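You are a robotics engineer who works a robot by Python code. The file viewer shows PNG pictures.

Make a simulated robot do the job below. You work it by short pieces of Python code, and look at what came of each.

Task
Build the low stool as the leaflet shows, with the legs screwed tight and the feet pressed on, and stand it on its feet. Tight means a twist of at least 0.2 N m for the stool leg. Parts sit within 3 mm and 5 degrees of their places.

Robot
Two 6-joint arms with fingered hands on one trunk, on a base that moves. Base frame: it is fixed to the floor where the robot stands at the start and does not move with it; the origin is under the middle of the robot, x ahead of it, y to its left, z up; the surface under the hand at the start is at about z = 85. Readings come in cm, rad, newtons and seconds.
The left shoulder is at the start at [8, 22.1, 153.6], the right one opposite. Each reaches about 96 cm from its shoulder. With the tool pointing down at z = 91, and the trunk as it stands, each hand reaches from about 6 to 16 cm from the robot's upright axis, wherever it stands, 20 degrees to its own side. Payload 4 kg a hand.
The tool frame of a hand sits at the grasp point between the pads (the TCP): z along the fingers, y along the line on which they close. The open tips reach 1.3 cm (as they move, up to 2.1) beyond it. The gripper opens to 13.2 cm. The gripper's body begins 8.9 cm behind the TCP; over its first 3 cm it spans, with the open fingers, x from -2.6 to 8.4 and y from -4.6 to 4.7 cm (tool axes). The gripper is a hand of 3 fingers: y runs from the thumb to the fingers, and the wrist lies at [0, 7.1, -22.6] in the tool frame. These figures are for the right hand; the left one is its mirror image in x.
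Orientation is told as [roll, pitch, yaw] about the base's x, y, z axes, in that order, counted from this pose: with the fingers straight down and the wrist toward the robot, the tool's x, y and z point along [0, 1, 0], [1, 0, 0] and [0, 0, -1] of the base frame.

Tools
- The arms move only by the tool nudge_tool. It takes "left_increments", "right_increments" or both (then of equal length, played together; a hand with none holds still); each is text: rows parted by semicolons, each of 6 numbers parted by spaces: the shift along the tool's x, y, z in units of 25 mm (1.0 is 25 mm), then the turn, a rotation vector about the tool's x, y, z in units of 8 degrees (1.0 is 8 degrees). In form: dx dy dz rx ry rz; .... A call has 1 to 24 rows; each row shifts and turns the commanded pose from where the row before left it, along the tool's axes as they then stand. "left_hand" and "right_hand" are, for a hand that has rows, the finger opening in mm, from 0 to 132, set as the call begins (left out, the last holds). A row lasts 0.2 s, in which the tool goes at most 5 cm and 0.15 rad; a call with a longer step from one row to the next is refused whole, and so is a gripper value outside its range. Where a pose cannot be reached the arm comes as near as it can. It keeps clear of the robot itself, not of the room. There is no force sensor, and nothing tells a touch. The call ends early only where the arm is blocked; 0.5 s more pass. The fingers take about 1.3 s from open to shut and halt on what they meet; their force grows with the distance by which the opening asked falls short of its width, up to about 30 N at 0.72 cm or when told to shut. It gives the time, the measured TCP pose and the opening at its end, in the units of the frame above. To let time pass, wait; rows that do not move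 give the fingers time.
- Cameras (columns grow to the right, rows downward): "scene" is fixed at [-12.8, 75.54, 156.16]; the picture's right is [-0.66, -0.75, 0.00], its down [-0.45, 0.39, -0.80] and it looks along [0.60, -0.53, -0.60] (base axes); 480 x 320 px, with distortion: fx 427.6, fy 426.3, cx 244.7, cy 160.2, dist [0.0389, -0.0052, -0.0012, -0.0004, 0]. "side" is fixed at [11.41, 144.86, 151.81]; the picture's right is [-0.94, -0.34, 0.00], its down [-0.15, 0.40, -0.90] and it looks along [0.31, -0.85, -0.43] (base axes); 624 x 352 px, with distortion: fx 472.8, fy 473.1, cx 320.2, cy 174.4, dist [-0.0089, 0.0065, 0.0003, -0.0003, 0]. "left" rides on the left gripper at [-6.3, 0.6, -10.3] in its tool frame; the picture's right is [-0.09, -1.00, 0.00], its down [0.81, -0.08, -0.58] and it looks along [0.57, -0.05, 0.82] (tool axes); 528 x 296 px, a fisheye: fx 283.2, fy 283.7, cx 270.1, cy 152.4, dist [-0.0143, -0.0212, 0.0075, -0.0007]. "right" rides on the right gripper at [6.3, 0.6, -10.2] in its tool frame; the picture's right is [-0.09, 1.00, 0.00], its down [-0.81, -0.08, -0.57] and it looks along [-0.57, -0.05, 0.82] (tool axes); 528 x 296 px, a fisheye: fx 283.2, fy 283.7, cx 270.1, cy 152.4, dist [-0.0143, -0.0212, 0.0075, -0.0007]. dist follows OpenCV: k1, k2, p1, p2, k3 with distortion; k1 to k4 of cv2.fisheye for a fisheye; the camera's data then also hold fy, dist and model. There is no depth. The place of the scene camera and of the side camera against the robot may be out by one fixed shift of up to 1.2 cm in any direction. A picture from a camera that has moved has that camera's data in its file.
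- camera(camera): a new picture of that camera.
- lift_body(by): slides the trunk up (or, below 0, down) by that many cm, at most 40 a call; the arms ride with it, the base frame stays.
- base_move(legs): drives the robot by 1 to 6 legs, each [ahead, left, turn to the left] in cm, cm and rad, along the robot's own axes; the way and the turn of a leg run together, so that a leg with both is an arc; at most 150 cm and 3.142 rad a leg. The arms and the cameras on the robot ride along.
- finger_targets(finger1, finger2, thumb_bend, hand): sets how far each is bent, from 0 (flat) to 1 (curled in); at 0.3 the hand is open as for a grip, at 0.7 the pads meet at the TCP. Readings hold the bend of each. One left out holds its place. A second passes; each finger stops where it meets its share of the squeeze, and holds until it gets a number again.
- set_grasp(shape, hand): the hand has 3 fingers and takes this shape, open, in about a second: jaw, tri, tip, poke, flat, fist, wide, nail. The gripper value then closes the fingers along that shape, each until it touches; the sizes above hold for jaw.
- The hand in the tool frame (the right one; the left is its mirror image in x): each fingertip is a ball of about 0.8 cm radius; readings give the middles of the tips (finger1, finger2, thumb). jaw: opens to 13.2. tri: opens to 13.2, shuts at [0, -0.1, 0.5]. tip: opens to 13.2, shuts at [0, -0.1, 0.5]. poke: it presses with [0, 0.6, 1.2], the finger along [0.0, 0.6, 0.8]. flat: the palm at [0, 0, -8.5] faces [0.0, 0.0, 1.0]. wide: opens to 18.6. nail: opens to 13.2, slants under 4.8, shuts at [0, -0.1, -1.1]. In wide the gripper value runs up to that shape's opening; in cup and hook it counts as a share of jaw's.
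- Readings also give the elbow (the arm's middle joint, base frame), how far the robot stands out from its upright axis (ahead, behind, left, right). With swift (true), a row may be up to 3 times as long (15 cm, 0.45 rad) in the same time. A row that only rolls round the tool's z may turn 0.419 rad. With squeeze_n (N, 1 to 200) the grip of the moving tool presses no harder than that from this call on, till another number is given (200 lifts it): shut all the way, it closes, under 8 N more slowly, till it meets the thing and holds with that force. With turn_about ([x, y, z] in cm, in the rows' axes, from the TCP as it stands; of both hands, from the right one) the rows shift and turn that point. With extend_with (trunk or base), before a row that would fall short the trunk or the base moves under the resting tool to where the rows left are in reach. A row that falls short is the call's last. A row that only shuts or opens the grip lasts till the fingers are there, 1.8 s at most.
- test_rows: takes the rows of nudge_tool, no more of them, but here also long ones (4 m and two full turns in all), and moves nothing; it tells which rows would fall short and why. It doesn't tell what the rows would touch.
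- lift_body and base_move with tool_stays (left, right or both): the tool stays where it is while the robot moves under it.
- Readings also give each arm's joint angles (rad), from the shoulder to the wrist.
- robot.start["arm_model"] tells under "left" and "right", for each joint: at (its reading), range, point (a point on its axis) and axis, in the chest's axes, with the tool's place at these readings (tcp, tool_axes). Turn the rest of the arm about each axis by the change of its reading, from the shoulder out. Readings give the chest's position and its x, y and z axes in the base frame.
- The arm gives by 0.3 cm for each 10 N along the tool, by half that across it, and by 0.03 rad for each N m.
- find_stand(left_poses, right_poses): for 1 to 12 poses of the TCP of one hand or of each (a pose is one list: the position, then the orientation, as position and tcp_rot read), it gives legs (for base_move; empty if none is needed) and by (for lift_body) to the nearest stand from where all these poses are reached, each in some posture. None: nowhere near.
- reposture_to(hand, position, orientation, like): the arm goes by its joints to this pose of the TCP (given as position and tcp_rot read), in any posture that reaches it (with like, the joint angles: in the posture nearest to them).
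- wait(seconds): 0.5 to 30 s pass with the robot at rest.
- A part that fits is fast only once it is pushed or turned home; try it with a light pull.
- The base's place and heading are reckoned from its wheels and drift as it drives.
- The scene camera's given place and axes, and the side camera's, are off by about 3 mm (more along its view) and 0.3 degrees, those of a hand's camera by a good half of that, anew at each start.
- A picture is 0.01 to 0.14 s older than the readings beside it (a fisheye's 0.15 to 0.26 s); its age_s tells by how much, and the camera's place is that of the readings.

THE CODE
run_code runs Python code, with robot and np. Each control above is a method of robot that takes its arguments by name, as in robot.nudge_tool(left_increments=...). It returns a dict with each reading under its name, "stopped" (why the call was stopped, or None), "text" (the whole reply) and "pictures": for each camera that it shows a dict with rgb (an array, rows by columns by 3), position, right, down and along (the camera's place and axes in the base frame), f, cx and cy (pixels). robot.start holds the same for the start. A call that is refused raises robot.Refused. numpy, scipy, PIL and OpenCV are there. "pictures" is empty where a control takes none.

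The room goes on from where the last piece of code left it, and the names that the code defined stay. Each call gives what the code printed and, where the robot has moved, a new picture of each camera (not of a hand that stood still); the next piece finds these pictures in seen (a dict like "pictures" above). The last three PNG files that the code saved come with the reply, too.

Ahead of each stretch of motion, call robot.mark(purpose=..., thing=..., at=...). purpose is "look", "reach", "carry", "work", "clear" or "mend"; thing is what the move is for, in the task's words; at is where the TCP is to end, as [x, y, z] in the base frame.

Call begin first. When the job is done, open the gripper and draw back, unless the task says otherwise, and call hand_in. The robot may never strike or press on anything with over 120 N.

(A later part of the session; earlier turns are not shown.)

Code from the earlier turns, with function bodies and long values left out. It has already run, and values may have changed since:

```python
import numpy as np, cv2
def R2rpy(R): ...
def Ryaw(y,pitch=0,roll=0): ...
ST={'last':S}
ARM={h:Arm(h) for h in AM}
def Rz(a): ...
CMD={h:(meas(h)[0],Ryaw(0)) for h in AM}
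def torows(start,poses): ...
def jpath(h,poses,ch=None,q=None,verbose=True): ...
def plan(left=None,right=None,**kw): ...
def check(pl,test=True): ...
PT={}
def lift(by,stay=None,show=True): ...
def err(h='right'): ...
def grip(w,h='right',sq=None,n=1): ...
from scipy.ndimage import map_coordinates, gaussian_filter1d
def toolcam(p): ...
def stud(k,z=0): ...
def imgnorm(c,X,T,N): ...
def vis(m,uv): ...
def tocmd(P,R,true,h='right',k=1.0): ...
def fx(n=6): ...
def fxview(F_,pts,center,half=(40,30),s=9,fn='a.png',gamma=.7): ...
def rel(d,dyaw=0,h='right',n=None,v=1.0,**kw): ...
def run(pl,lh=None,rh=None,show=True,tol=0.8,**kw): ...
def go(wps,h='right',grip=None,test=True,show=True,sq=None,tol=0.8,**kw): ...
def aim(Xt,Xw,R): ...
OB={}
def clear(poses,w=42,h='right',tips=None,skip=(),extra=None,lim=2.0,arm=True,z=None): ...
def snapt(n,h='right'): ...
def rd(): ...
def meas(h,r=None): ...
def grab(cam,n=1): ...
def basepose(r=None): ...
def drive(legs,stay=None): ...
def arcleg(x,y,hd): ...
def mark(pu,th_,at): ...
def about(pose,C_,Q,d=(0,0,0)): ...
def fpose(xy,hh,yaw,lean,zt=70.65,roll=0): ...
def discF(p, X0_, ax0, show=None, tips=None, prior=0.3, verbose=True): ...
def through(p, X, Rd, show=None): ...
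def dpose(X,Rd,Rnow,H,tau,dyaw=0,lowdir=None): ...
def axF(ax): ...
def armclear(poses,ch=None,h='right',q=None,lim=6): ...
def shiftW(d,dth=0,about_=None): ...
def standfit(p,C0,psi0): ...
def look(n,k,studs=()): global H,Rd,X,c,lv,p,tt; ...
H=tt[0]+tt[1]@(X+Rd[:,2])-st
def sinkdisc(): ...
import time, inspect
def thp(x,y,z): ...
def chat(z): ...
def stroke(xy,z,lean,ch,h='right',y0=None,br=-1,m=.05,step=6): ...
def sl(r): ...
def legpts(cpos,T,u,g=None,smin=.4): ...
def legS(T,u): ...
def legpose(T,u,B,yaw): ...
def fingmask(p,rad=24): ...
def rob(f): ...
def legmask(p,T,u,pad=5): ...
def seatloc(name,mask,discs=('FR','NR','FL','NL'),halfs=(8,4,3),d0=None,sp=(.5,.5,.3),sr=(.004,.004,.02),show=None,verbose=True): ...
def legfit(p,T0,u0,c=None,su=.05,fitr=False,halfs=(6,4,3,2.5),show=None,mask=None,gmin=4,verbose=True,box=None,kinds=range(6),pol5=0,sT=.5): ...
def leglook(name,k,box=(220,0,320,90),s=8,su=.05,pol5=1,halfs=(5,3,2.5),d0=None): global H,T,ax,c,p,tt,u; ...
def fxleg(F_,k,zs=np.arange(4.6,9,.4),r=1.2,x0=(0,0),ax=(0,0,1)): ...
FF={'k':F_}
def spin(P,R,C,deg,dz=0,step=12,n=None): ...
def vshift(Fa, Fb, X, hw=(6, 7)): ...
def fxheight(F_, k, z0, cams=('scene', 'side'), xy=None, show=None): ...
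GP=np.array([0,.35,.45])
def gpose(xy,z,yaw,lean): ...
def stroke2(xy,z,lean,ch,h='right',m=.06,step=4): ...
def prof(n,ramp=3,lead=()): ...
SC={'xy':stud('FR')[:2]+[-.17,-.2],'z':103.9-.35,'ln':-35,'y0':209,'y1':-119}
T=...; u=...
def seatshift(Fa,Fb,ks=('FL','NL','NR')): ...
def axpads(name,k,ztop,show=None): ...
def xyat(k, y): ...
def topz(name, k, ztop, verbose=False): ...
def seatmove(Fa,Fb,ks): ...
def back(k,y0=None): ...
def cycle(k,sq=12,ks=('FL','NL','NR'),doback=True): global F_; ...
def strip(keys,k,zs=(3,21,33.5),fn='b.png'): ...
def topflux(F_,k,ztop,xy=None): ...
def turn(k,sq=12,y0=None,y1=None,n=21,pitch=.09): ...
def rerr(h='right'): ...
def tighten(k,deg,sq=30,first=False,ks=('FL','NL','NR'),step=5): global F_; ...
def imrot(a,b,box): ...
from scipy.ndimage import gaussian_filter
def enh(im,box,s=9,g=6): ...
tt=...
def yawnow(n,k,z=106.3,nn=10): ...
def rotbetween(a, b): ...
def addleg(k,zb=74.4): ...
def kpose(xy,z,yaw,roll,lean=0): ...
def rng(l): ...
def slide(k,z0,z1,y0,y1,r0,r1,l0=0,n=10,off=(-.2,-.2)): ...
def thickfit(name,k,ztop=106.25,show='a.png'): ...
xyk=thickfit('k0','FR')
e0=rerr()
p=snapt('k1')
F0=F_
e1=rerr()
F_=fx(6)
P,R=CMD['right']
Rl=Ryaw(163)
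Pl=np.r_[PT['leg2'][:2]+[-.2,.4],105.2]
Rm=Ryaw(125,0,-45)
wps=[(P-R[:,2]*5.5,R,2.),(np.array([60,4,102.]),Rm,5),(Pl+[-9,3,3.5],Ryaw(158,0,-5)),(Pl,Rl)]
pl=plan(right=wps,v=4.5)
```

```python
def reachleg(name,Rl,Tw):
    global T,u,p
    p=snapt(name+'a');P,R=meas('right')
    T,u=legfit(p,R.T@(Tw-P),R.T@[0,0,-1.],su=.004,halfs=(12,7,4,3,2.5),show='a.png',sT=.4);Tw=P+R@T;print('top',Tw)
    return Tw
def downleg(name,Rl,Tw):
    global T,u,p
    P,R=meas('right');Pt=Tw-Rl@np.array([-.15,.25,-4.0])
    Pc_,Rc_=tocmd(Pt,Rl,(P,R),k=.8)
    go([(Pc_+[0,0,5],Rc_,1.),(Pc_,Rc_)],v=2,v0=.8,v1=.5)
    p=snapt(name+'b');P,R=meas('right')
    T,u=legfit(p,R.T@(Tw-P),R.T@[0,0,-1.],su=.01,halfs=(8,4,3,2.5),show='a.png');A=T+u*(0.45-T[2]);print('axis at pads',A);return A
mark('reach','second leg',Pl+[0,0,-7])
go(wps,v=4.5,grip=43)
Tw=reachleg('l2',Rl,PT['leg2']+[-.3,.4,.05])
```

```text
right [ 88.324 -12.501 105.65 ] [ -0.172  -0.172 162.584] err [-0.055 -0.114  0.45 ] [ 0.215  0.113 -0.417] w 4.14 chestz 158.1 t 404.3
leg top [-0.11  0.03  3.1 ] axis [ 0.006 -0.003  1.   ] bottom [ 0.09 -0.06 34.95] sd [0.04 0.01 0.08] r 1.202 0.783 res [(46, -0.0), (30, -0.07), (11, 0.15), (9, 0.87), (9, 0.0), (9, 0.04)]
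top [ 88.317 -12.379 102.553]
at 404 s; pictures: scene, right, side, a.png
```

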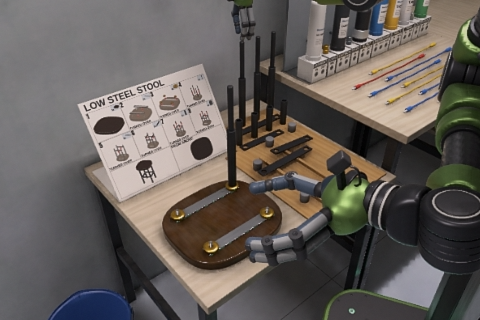

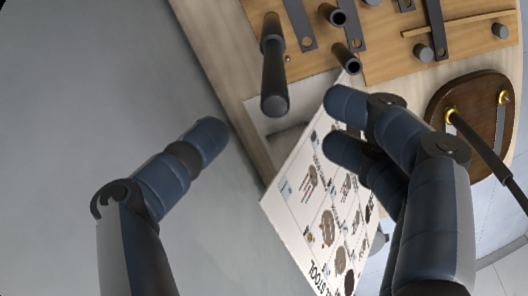

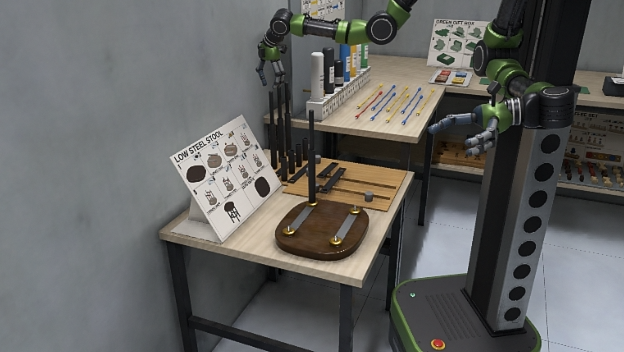

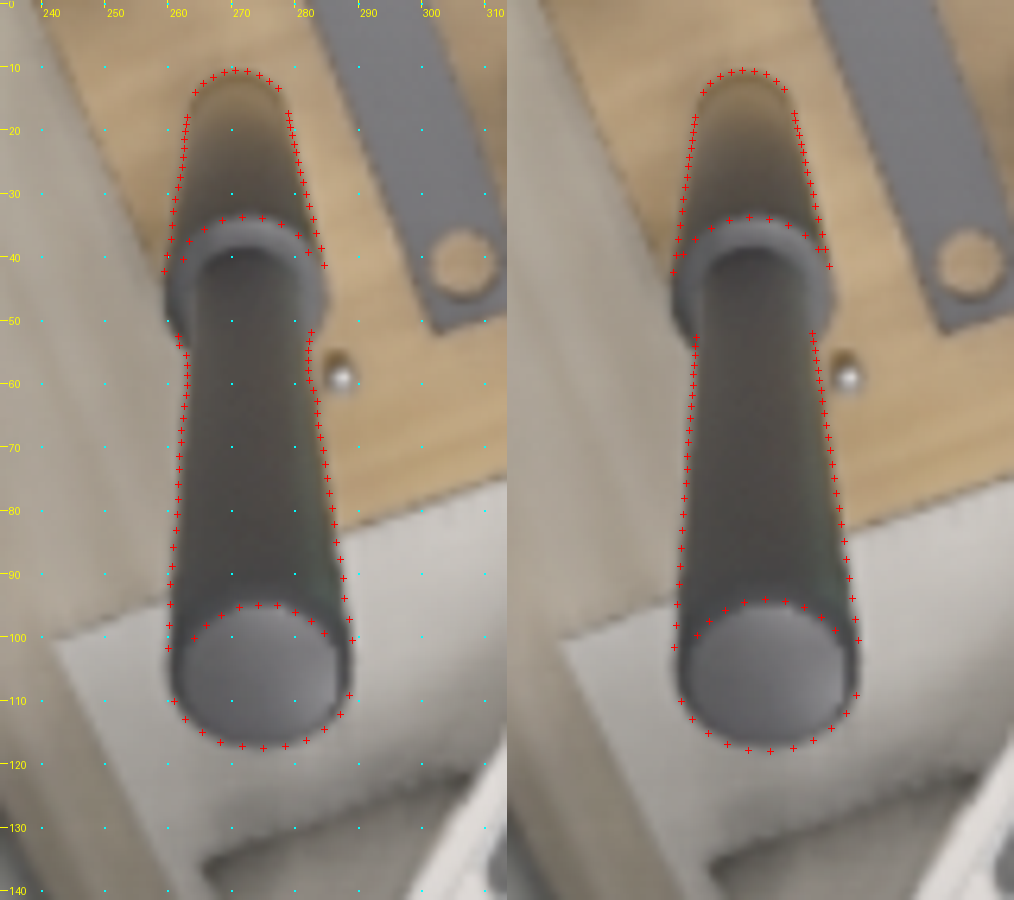

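```python
A=downleg('l2',Rl,Tw)
def closeleg(A,name):
    global T,u,p
    P,R=CMD['right'];d=R@np.array([A[0]+.04,A[1]-.27,0]);print('correction',d)
    if np.linalg.norm(d)>.22: rel(d,v=.3);P,R=CMD['right'];d*=0
    run({'right':[(P+d*s+[0,0,.01*i],R) for i,s in enumerate((.7,1,1,1))]},rh=0,squeeze_n=30)
    p=snapt(name+'d');T,u=legfit(p,T,u,su=.02,halfs=(8,4,3,2.5),mask=fingmask(p));print('axis at pads',T+u*(0.45-T[2]),p['tips'])
closeleg(A,'l2')
OB.pop('leg2',None)
P,R=CMD['right']
ue=np.array([0,-.05,1.]);ue/=np.linalg.norm(ue);Te=np.array([0,.42,.45])-ue*(.45-T[2])
Pa,Ra=legpose(Te,ue,stud('FL',3)+[-.2,-.2,1.3],222)
wps=[(P+[0,0,13],R,3),(np.array([74,-7,P[2]+13]),Ryaw(175)),(np.array([71.5,15,109.]),Ryaw(200,-2)),(Pa+[3.5,-3,2.5],Ryaw(218,-3),2),(Pa,Ra)]
pl=plan(right=wps,v=3.0,acc=.6,v0=.7,v1=.5);check(pl);clear(pl['right'][2:],w=7,extra=legS(T,u),lim=5);armclear(pl['right'],lim=10);print(len(pl['right']),Pa)
```

```text
right [ 88.514 -12.641  98.48 ] [  0.      0.057 163.156] err [-0.042 -0.137  0.287] [ 0.155  0.036 -0.177] w 4.14 chestz 158.1 t 405.8
leg top [-0.1   0.24 -4.03] axis [0.002 0.003 1.   ] bottom [-0.04  0.33 27.82] sd [0.03 0.   0.03] r 1.201 0.782 res [(46, -0.01), (30, -0.04), (11, 0.56), (9, 1.17), (8, -0.03), (9, 0.06)]
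axis at pads [-0.087  0.256  0.45 ]
correction [ 0.027  0.041 -0.   ]
right [ 88.354 -12.621  98.71 ] [  0.      0.    163.156] err [-0.23  -0.158  0.487] [ 0.172  0.091 -0.177] w 0.58 chestz 158.1 t 408.4
leg top [-0.11  0.69 -4.13] axis [ 0.004 -0.017  1.   ] bottom [ 0.02  0.16 27.72] sd [0.03 0.   0.03] r 1.202 0.782 res [(18, -0.01), (30, -0.05), (11, 0.39), (9, 1.22), (9, 0.0), (9, 0.05)]
axis at pads [-0.093  0.613  0.449] [[1.27, 1.23, 0.5], [-1.17, 1.24, 0.49], [0.04, -0.83, 0.33]]
right n 27 min margin 0.18 maxstep 0.12 bad [] qend [-0.497  0.644  0.     0.957 -0.201 -0.983 -2.805]
every row is in reach
right fingertips at the last pose, as now bent (base frame): [[62.1, 31.8, 105.0], [60.4, 33.5, 105.0], [62.8, 34.0, 105.1]]
clear: [('stFL', (1.29, 24, (0.0, 0.2, 27.0))), ('discFL', (2.63, 24, (0.0, 0.2, 27.0))), ('sl2', (2.89, 5, (0.0, 0.2, 27.0))), ('seat', (4.08, 24, (0.0, 0.2, 27.0))), ('tray', (4.4, 0, (0.0, 0.2, 27.0))), ('sl1', (4.43, 6, (0.0, 0.2, 27.0))), ('b4', (4.54, 0, (0.0, 0.2, 27.0))), ('leg3', (4.65, 0, (1.2, 1.2, 0.5))), ('table', (4.88, 0, (0.0, 0.2, 27.0)))]
 arm: []
27 [ 61.862  33.819 104.852]
at 408 s; pictures: scene, right, side, a.png
```

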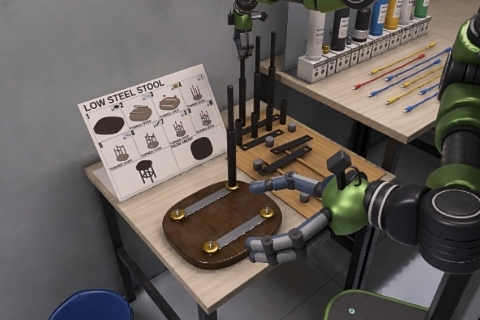

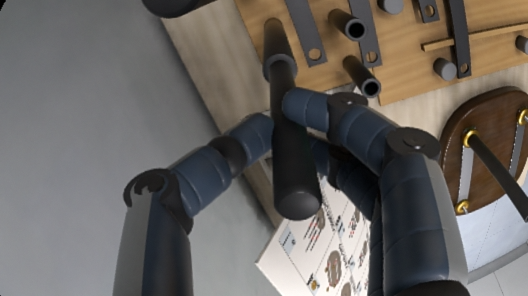

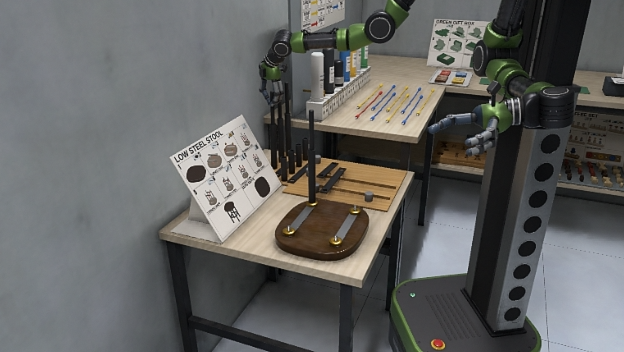

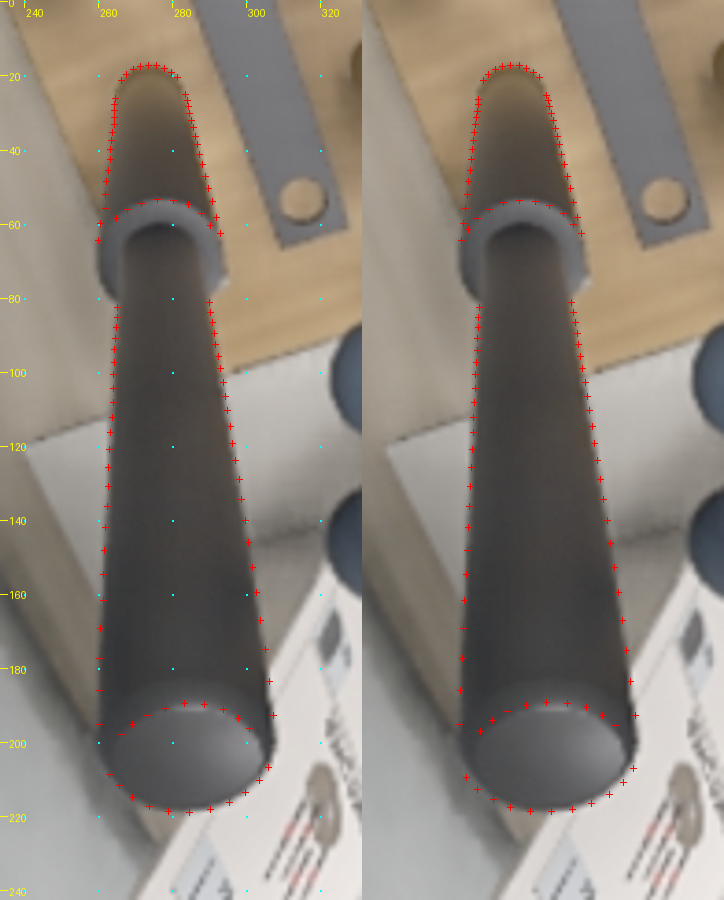

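```python
mark('carry','second leg',Pa-[0,0,2.3])
go(wps,v=3.0,acc=.45,v0=.7,v1=.3)
def legguess(p,T,u):
    # coarse search over the tilt in the grip
    c=toolcam(p);A=T+u*(.45-T[2])/u[2];dep=(.45-T[2])/u[2];img=gaussian_filter(p['f32'],(1,1,0));best=None;m=fingmask(p)
    for ay in np.arange(.2,.8,.1):
      for tx in np.arange(-.05,.051,.008):
        for ty in np.arange(-.13,.04,.008):
            v=np.array([tx,ty,1.]);v/=np.linalg.norm(v);T_=np.array([A[0],ay,.45])-v*dep;X,TT,NN,kd=legpts(c['position'],T_,v);a,n=imgnorm(c,X,TT,NN);k=vis(m,a)
            g=np.array([map_coordinates(img[...,j],(a+n*1.2)[k].T[::-1],order=1)-map_coordinates(img[...,j],(a-n*1.2)[k].T[::-1],order=1) for j in range(3)]);sc=np.minimum(np.linalg.norm(g,axis=0),25).mean()
            if best is None or sc>best[0]:best=(sc,T_,v)
    return best[1:]
t0=time.time();T,u=legguess(snapt('l2e'),T,u);print(T,u,time.time()-t0)
B=leglook('l2e','FL',pol5=0)
F_=fx(6);fxview(F_,[B,stud('FL',3)],stud('FL',4),half=(16,18),s=20,fn='b.png',gamma=.6)
```

```text
right [ 61.952  33.79  105.37 ] [  -0.172   -2.979 -138.334] err [ 0.091 -0.03   0.518] [ 0.05   0.202 -0.343] w 0.63 chestz 158.01 t 416.5
[-0.157  1.11  -4.108] [ 0.014 -0.09   0.996] 15.39717173576355
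leg top [-0.24  1.09 -4.03] axis [ 0.015 -0.088  0.996] bottom [ 0.22 -1.73 27.69] sd [0.04 0.01 0.04] r 1.202 0.783 res [(18, 0.03), (30, -0.3), (11, 0.43), (9, 0.88), (9, -0.08), (9, 0.23)]
loc l2e n 52 0 med 0.05 d [ 0.12  0.29 -0.11] [ 0.13 -0.02  0.59] tool [ 62.06  34.09 105.39] [  -0.1   -2.9 -137.8]
bottom-stud [0.69 0.47 1.8 ] top-stud xy [-0.49 -0.06] tilt deg [2.13 0.96]
at 416 s; pictures: scene, right, side, a.png, b.png
```

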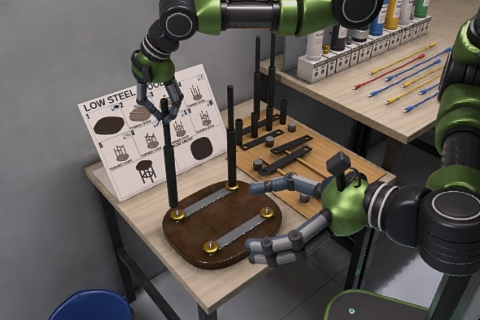

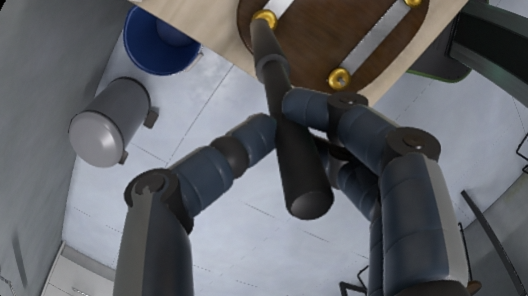

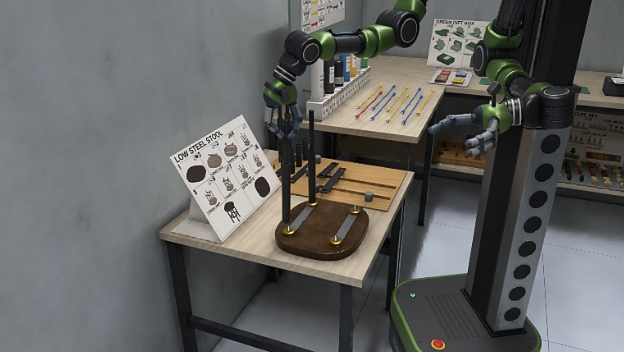

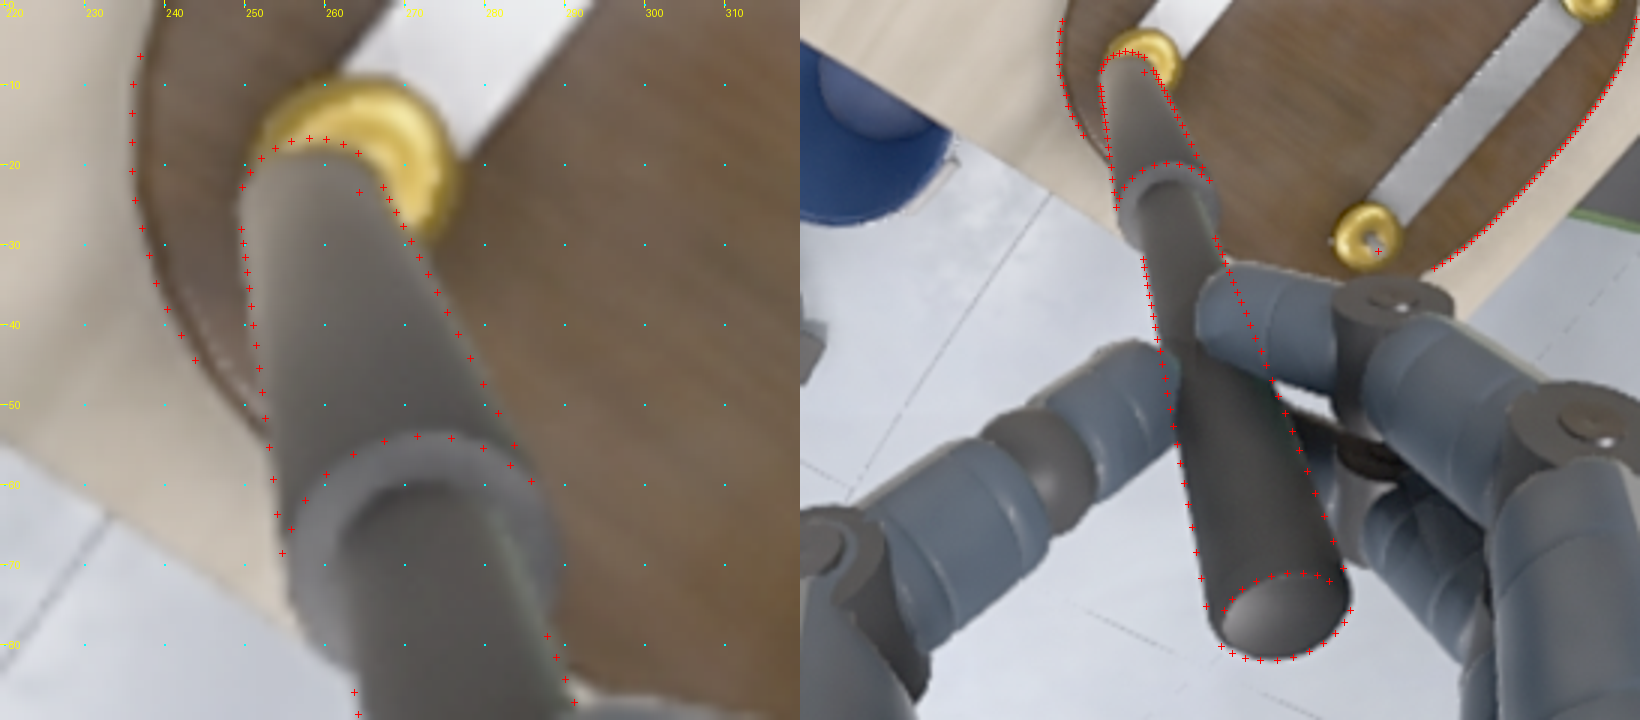

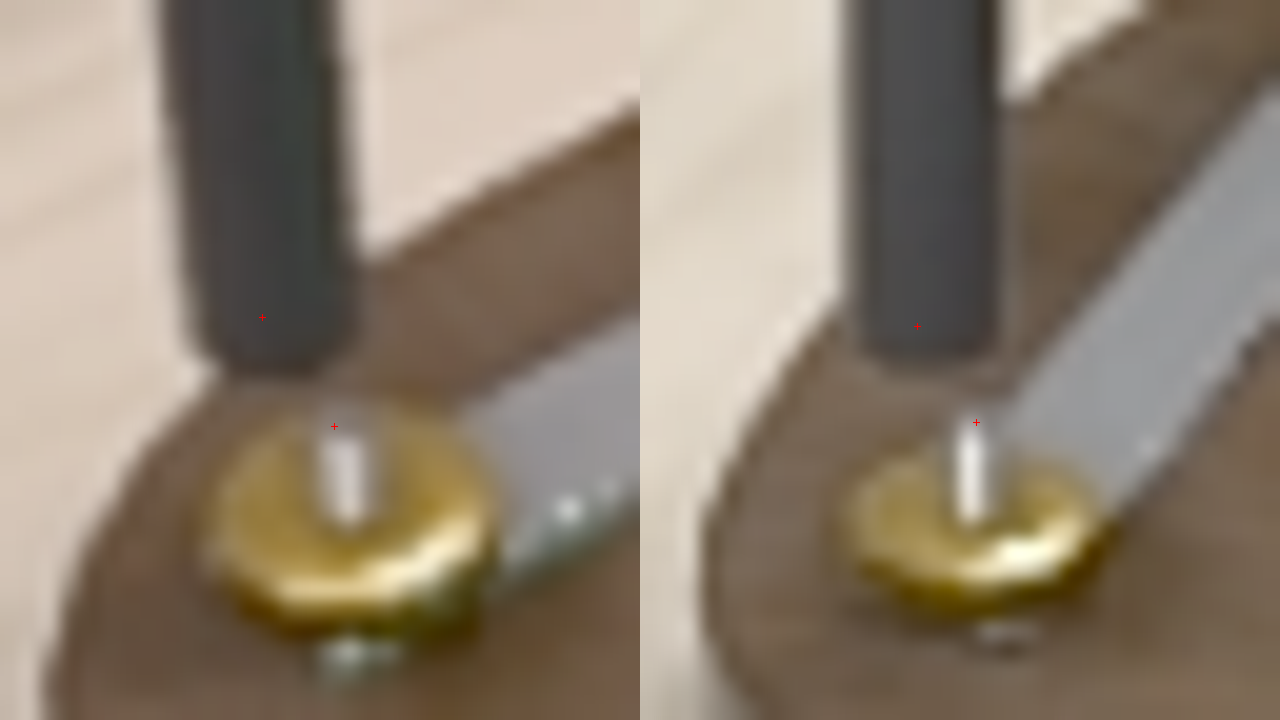

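```python
def alignleg(k,h,yaw,name):
    global F_
    Pt,Rt=legpose(T,u,stud(k,3)+[0,0,h],yaw);Pc_,Rc_=tocmd(Pt,Rt,tt)
    go([(Pc_,Rc_)],v=.4,w=.012,v0=.25,v1=.12,acc=.06)
    B=leglook(name,k);F_=fx(6);fxleg(F_,k,zs=np.arange(4.2,7,.3));fxview(F_,[B,stud(k,3)],stud(k,4),half=(16,18),s=20,fn='b.png',gamma=.6)
B=leglook('l2e','FL',pol5=0)
alignleg('FL',.55,222,'l2f')
```

```text
leg top [-0.25  1.09 -4.03] axis [ 0.015 -0.088  0.996] bottom [ 0.23 -1.73 27.69] sd [0.04 0.01 0.04] r 1.202 0.783 res [(18, 0.03), (30, -0.3), (11, 0.4), (9, 0.87), (9, -0.08), (9, 0.26)]
loc l2e n 52 0 med 0.04 d [ 0.11  0.29 -0.12] [ 0.13 -0.02  0.59] tool [ 62.05  34.09 105.39] [  -0.1   -2.9 -137.8]
bottom-stud [0.7  0.47 1.79] top-stud xy [-0.5  -0.05] tilt deg [2.14 0.95]
right [ 62.312  33.741 104.14 ] [  -0.859   -5.042 -138.735] err [ 0.106 -0.062  0.535] [ 0.115  0.044 -0.542] w 0.63 chestz 158.01 t 418.0
leg top [-0.17  1.1  -4.1 ] axis [ 0.013 -0.089  0.996] bottom [ 0.23 -1.73 27.62] sd [0.04 0.01 0.03] r 1.202 0.783 res [(18, -0.1), (30, -0.51), (11, 0.45), (9, 1.14), (9, -0.0), (9, 0.08)]
loc l2f n 57 0 med 0.06 d [ 0.39  0.22 -0.04] [ 0.14 -0.03  0.69] tool [ 62.48  33.96 104.12] [  -0.9   -5.  -138.1]
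bottom-stud [ 0.08 -0.06  0.6 ] top-stud xy [ 0.13 -0.18] tilt deg [-0.09  0.21]
fixed cams: leg axis - stud [ 0.18 -0.17] dr -0.03 n 40
at 418 s; pictures: scene, right, side, a.png, b.png
```

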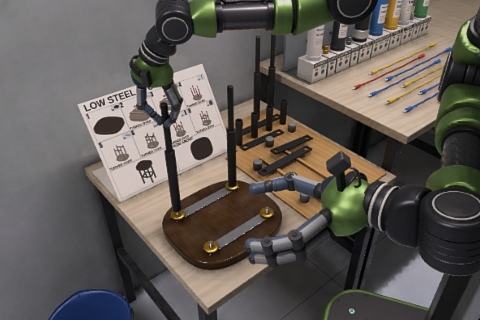

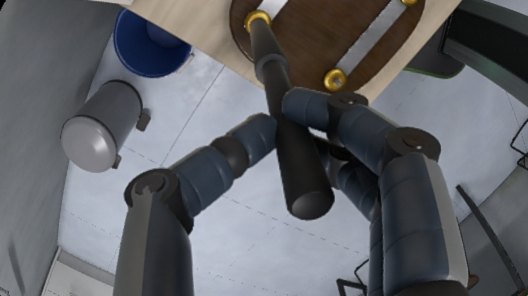

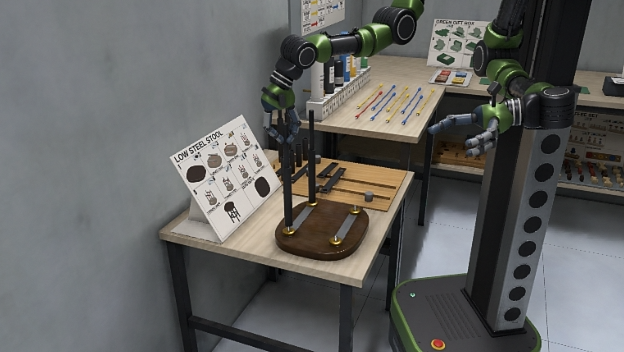

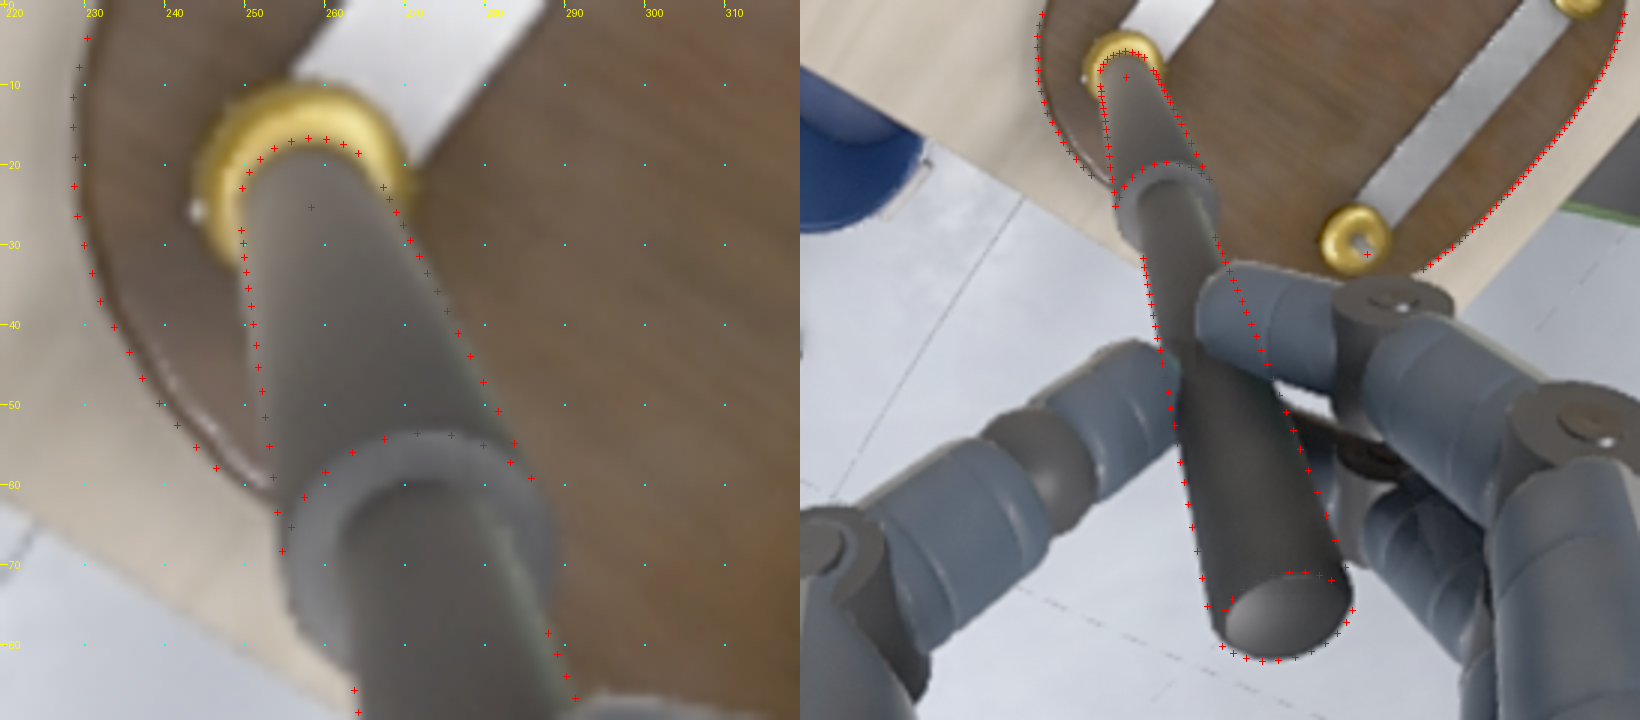

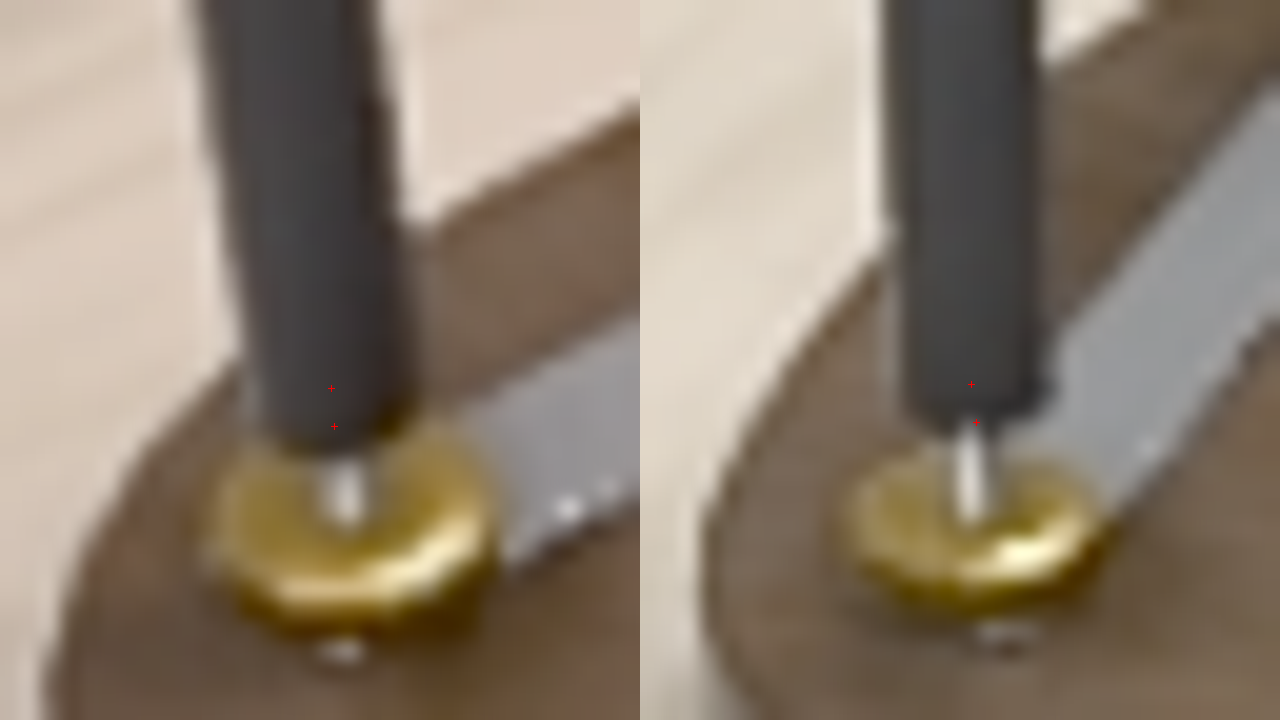

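```python
def insertleg(k,name,corr_=.7):
    e0=err()[2];P,R=CMD['right'];d=-H*[1,1,0]*corr_;h=H[2]
    go([(P+d+[0,0,-h+.25],R,.05),(P+d+[0,0,-h-.5],R)],v=.25,v0=.25,v1=.22,tol=1.5)
    print('z error grew by %.2f'%(err()[2]-e0))
    if err()[2]-e0<.25:
        rel([0,0,-.6],v=.25,tol=1.5);print('z error grew by %.2f'%(err()[2]-e0))
    return leglook(name,k)
B=insertleg('FL','l2g')
P,R=CMD['right'];Cax=P+R@(T+u*4.5)
sp=spin(P,R,Cax,-130,step=5);qs=jpath('right',sp,verbose=False)[0];print([(round(np.degrees(R2rpy(s_[1]))[2]),round(float(ARM['right'].margin(q)),2),round(float(q[3]),2)) for s_,q in zip(sp,qs)])
```

```text
right [ 62.132  33.89  103.04 ] [  -0.859   -5.042 -138.735] err [-0.02   0.047  0.535] [ 0.115  0.044 -0.542] w 0.63 chestz 158.01 t 419.2
z error grew by -0.00
right [ 62.152  33.85  102.64 ] [  -0.802   -4.985 -138.735] err [0.    0.007 0.735] [ 0.111 -0.037 -0.537] w 0.62 chestz 158.1 t 420.3
z error grew by 0.20
leg top [-0.17  1.1  -4.14] axis [ 0.015 -0.087  0.996] bottom [ 0.32 -1.67 27.59] sd [0.04 0.01 0.03] r 1.201 0.784 res [(18, -0.09), (30, -0.57), (11, 0.63), (8, 1.36), (9, -0.03), (9, 0.05)]
loc l2g n 56 0 med 0.08 d [0.34 0.19 0.09] [0.15 0.03 0.51] tool [ 62.32  34.03 102.7 ] [  -0.8   -4.9 -138.3]
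bottom-stud [ 0.01 -0.09 -0.78] top-stud xy [-0.04 -0.1 ] tilt deg [0.08 0.02]
[(-143, 0.32, 0.77), (-148, 0.43, 0.76), (-153, 0.54, 0.75), (-158, 0.65, 0.73), (-163, 0.68, 0.71), (-168, 0.65, 0.69), (-173, 0.62, 0.66), (-178, 0.59, 0.62), (177, 0.55, 0.59), (172, 0.51, 0.54), (167, 0.45, 0.48), (162, 0.37, 0.41), (157, 0.23, 0.27), (152, 0.23, 0.27), (147, 0.23, 0.27), (142, 0.23, 0.27), (137, 0.23, 0.27), (132, 0.23, 0.27), (127, 0.23, 0.27), (122, 0.23, 0.27), (117, 0.23, 0.27), (112, 0.23, 0.27), (107, 0.23, 0.27), (102, 0.23, 0.27), (97, 0.23, 0.27), (92, 0.23, 0.27)]
at 420 s; pictures: scene, right, side, a.png
```

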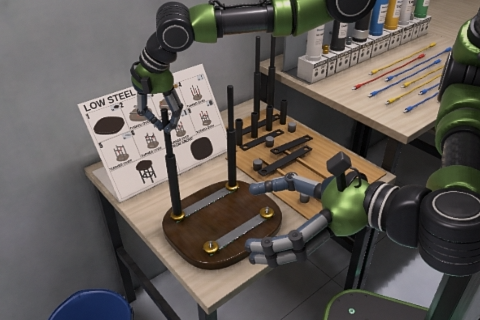

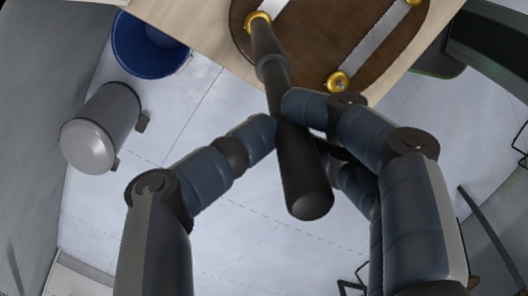

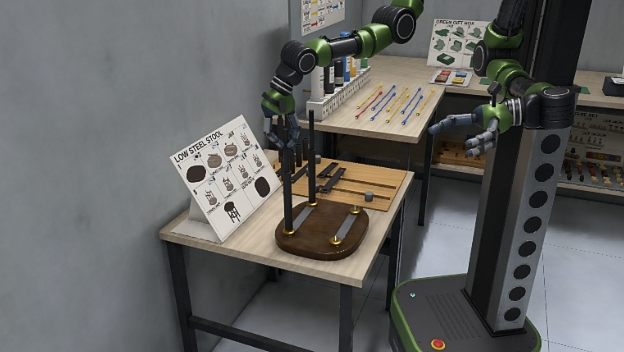

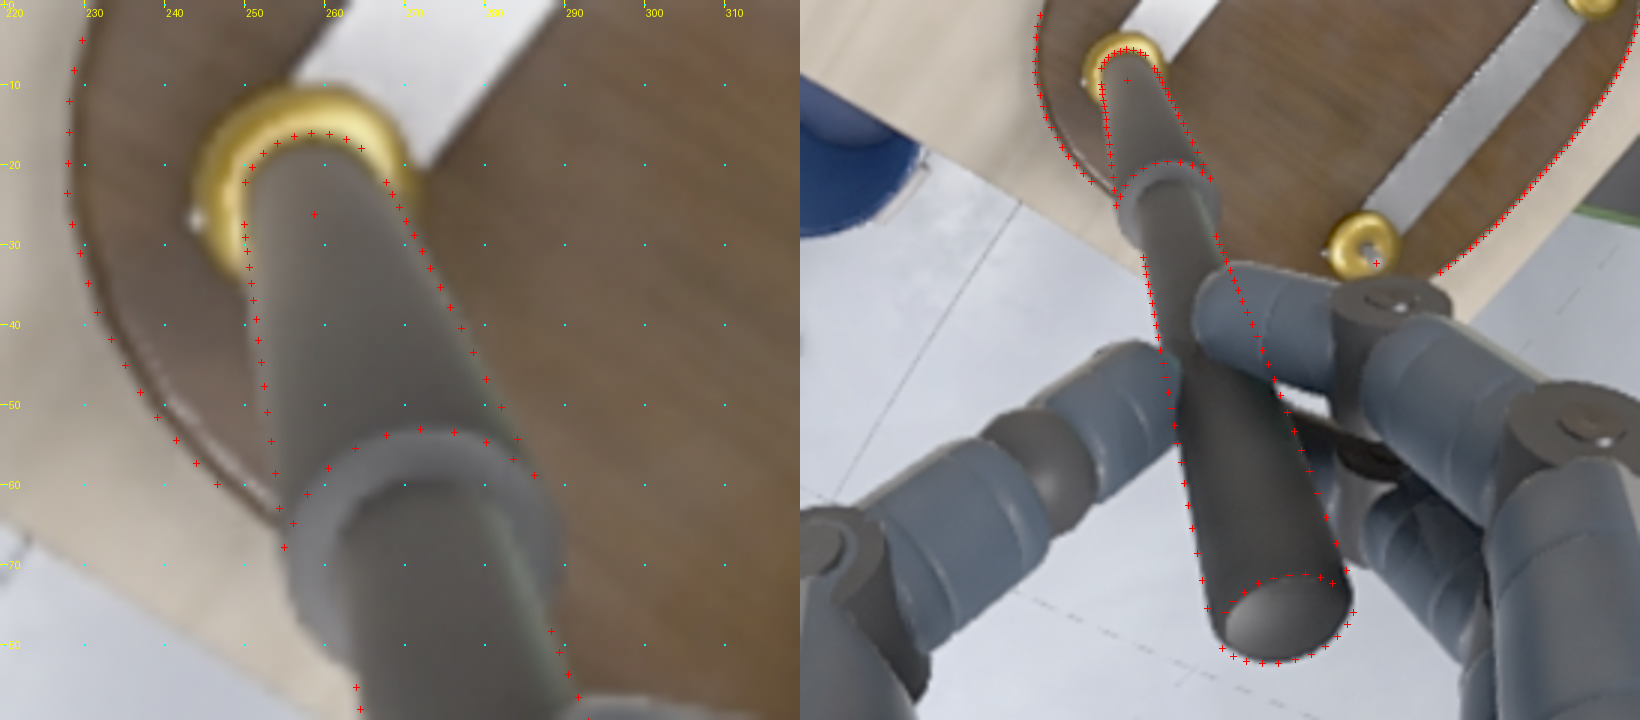

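```python
mark('work','second leg, screwed on',P)
sp=[about((P,R),Cax,Rz(-56*s),(0,0,-.25*min(1,3*s))) for s in prof(9,2)]
run({'right':sp},tol=1.5)
P,R=CMD['right']
run({'right':[(P+[0,0,.3],R),(P+[0,0,.5],R)]},rh=42,tol=1.5)
F_=fx(6);a=fxleg(F_,'FL',zs=np.arange(12,20,.5));print(topflux(F_,'FL',106.7))
A=axpads('l2h','FL',106.8)
for cz in (152.5,153,153.5,154):
    print(cz,[(ln,stroke2(stud('FL'),102.6,ln,chat(cz),m=.06)) for ln in (-13,-15,-17,-19)])
```

```text
right [ 62.364  33.141 102.66 ] [ -0.802  -5.271 165.678] err [ 0.144 -0.01   1.005] [ 0.102  0.165 -0.124] w 0.61 chestz 158.48 t 422.5
right [ 62.334  33.211 102.6  ] [ -0.745  -5.271 165.506] err [0.113 0.06  0.445] [ 0.047  0.179 -0.291] w 4.43 chestz 158.43 t 423.4
fixed cams: leg axis - stud [ 0.17 -0.24] dr 0.01 n 64
[105.587, 107.455]
axis at pads [-0.15  0.79  0.45] depth 4.56 axis w [-0.1 -0.2] axis in cmd frame - stud [-0.28 -0.22 28.93] tips [[1.15, 3.17, 0.52], [-1.17, 3.09, 0.48], [0.07, -3.09, 0.38]]
152.5 [(-13, (224, -112, np.float64(0.11), np.float64(0.44))), (-15, (224, -112, np.float64(0.07), np.float64(0.58))), (-17, (224, 68, np.float64(0.06), np.float64(0.62))), (-19, (224, 68, np.float64(0.06), np.float64(0.49)))]
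153 [(-13, (224, -112, np.float64(0.14), np.float64(0.39))), (-15, (224, -112, np.float64(0.09), np.float64(0.56))), (-17, (224, -112, np.float64(0.07), np.float64(0.59))), (-19, (224, -112, np.float64(0.07), np.float64(0.45)))]
153.5 [(-13, (224, -112, np.float64(0.19), np.float64(0.31))), (-15, (224, -112, np.float64(0.11), np.float64(0.52))), (-17, (224, -112, np.float64(0.09), np.float64(0.56))), (-19, (224, -112, np.float64(0.09), np.float64(0.4)))]
154 [(-13, (224, 88, np.float64(0.26), np.float64(0.31))), (-15, (224, -112, np.float64(0.14), np.float64(0.49))), (-17, (224, -112, np.float64(0.11), np.float64(0.53))), (-19, (224, -112, np.float64(0.1), np.float64(0.33)))]
at 423 s; pictures: scene, right, side
```

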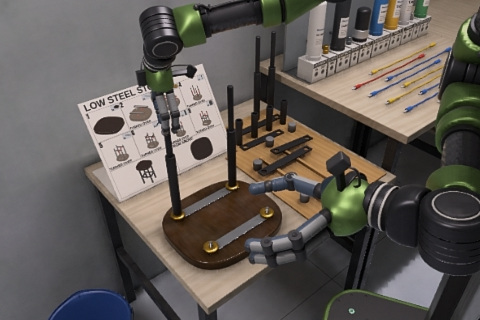

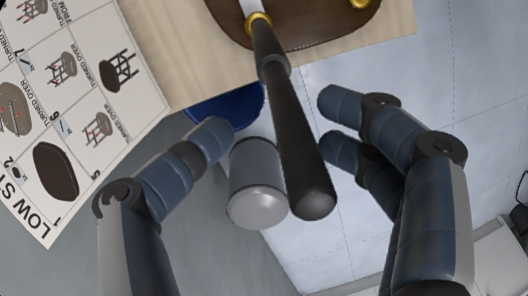

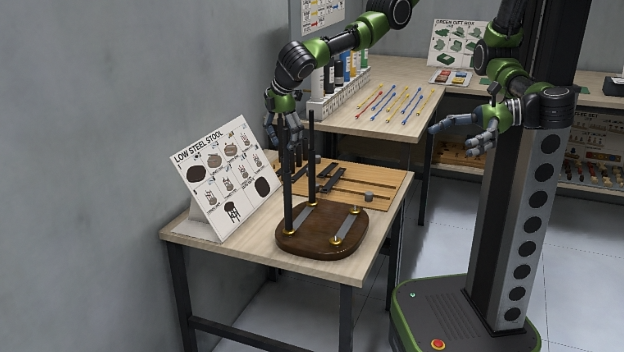

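```python
addleg('FL',75.0)
lift(-4.7,stay='right')
P,R=CMD['right'];g0=P+R@GP;yaw0=np.degrees(R2rpy(R))[2]%360
SC.update(z=102.6-.45,ln=-16,y0=223,y1=-111,top=106.75,n=0,deg=56,off=np.array([-.2,-.2]),amp=np.array([0.,0.]))
def toLean(k,n):
    P,R=CMD['right'];g0=P+R@GP;r_,l_,y_=np.degrees(R2rpy(R));y_%=360;out=[]
    for s in prof(n,2):
        R_=Ryaw(y_+(SC['y0']-y_)*s,l_+(SC['ln']-l_)*s,r_*(1-s));xy=g0[:2]+(xyat(k,SC['y0'])-g0[:2])*s
        out.append((aim(GP,np.r_[xy,g0[2]+(SC['z']-g0[2])*min(1,2*s)],R_),R_))
    return out
path=toLean('FL',7);jpath('right',path)
up=lambda ps:[(a+[.2,.2,.45],b) for a,b in ps]
clear(up(path),w=42,lim=4)
q1=jpath('right',up(path),verbose=False)[0][-1]
st_=[gpose(xyat('FL',0),SC['z'],SC['y0']+(SC['y1']-SC['y0'])*s,SC['ln']) for s in prof(21,2,(.04,.15))]
qs=jpath('right',up(st_),q=q1)[0];clear(up(st_),w=42,lim=6);armclear(up(st_),q=q1,lim=10);print(np.abs(np.diff(qs,axis=0)).max(0))
print(robot.test_rows(right_increments=torows(CMD['right'],path[-1:]+st_[1:]))['text'][:500])
```

```text
left [ 16.77   46.202 110.06 ] [-76.146  -0.115 137.603] err [-0.26   0.129  0.54 ] [ 0.007 -0.162  0.114] w 9.94 chestz 153.79 t 424.9
right [ 62.214  33.141 102.65 ] [ -0.63   -5.042 165.62 ] err [-0.006 -0.01   0.495] [-0.12  -0.015 -0.166] w 4.25 chestz 153.79 t 424.9
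right n 7 min margin 0.13 maxstep 0.22 bad [] qend [-0.472  0.876  0.     0.609 -0.107 -1.081 -2.874]
clear: [('TFL', (0.82, 0, (-1.2, 3.0, 0.5)))]
right n 21 min margin 0.11 maxstep 0.35 bad [] qend [-0.471  0.889  0.     0.598  0.102 -1.08   2.894]
clear: [('TFL', (1.13, 0, (-1.2, 3.0, 0.5)))]
 arm: [('TFL', (8.7, 20))]
[0.001 0.003 0.    0.005 0.144 0.135 0.354]
every row is in reach
right fingertips at the last pose, as now bent (base frame): [[62.1, 30.5, 103.3], [59.9, 31.4, 103.3], [63.1, 36.2, 101.8]]
at 425 s; pictures: scene, left, side
```

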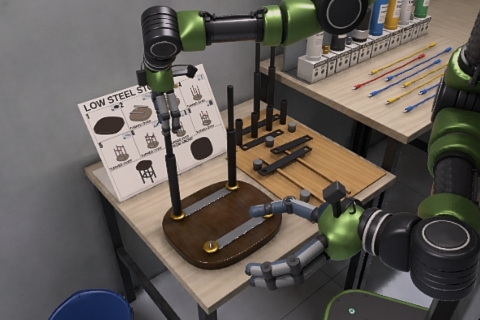

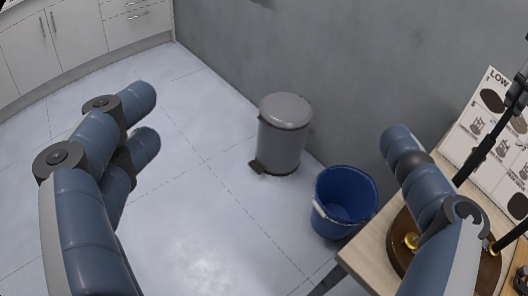

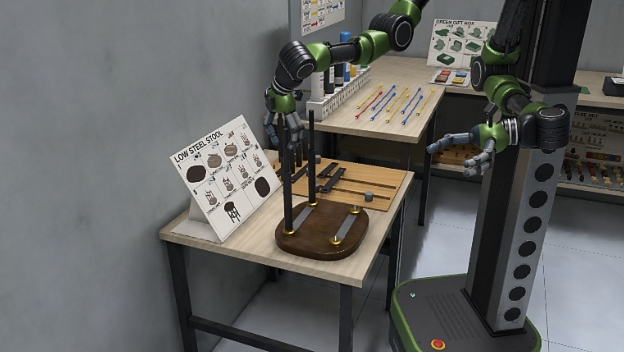

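```python
run({'right':path},swift=True,tol=1.5);SC['y']=SC['y0']
def recentre(k,A,g=.6):
    o=(CMD['right'][0]+CMD['right'][1]@A-stud(k))[:2];SC['off']=SC['off']+g*(o-(xyat(k,SC['y'])-stud(k)[:2]));print('off',SC['off'])
A=axpads('l2i','FL',106.8);recentre('FL',A,.8);topz('l2i','FL',106.8);F_=fx(8);FF['l2i']=F_;print(topflux(F_,'FL',106.7))
def cycle(k,sq=14,ks=('NL','NR'),y1=None):
    global F_
    F0=F_;turn(k,sq,y1=y1,pitch=.1);F_=fx(4);d=seatmove(F0,F_,ks);print('seat px',np.abs(d).max(1))
    if np.median(np.abs(d).max(1))>.8: raise RuntimeError('seat moved')
    back(k);SC['n']+=1;nm='sc_%s_%d'%(k,SC['n']);A=axpads(nm,k,SC['top']);recentre(k,A,.4);topz(nm,k,SC['top']);F_=fx(8);FF[nm]=F_;print('flux',topflux(F_,k,SC['top']-.1))
cycle('FL');cycle('FL')
strip(['l2i','sc_FL_1','sc_FL_2'],'FL')
```

```text
right [ 61.972  33.84  102.97 ] [   0.     -15.986 -137.303] err [0.102 0.002 0.484] [ 0.01  -0.011 -0.303] w 4.25 chestz 153.79 t 427.1
axis at pads [-0.1   0.55  0.45] depth 4.11 axis w [ 0.2 -0.4] axis in cmd frame - stud [-0.41 -0.26 29.35] tips [[1.09, 2.87, 0.55], [-1.26, 2.94, 0.5], [0.02, -2.96, 0.39]]
off [-0.364 -0.244]
l2i top [ -0.06  -0.14 106.88] tool z 103.06 read 102.96999999999998 ax [ 0.31 -0.05]
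[106.845, 107.274]
turned; total 390 err [ 0.26 -0.1   0.31] [ 0.45  0.18 -0.73] tips [[1.22, 0.8, 0.39], [-1.19, 1.06, 0.47], [0.04, -1.08, 0.29]] t 431.7
seat px [0.01 0.02 0.16 0.  ]
axis at pads [0.07 0.36 0.45] depth 4.00 axis w [ 0.3 -0.2] axis in cmd frame - stud [-0.32 -0.3  29.21] tips [[1.15, 2.86, 0.56], [-1.22, 2.93, 0.49], [-0.04, -2.92, 0.3]]
off [-0.347 -0.267]
sc_FL_1 top [ -0.02  -0.13 106.79] tool z 103.13 read 103.08999999999999 ax [ 0.24 -0.09]
flux [106.82, 107.242]
turned; total 724 err [ 0.22 -0.07  0.55] [ 0.09  0.2  -0.81] tips [[1.25, 0.54, 0.51], [-1.19, 1.07, 0.5], [-0.03, -1.1, 0.37]] t 441.0
seat px [0.02 0.02 0.17 0.03]
axis at pads [0.03 0.26 0.45] depth 4.12 axis w [ 0.1 -0.3] axis in cmd frame - stud [-0.26 -0.23 29.09] tips [[1.24, 2.83, 0.56], [-1.24, 2.86, 0.45], [-0.07, -3.05, 0.33]]
off [-0.314 -0.251]
sc_FL_2 top [ -0.06  -0.01 106.69] tool z 102.93 read 102.88999999999999 ax [ 0.29 -0.25]
flux [106.758, 107.109]
at 445 s; pictures: scene, right, side, b.png
```

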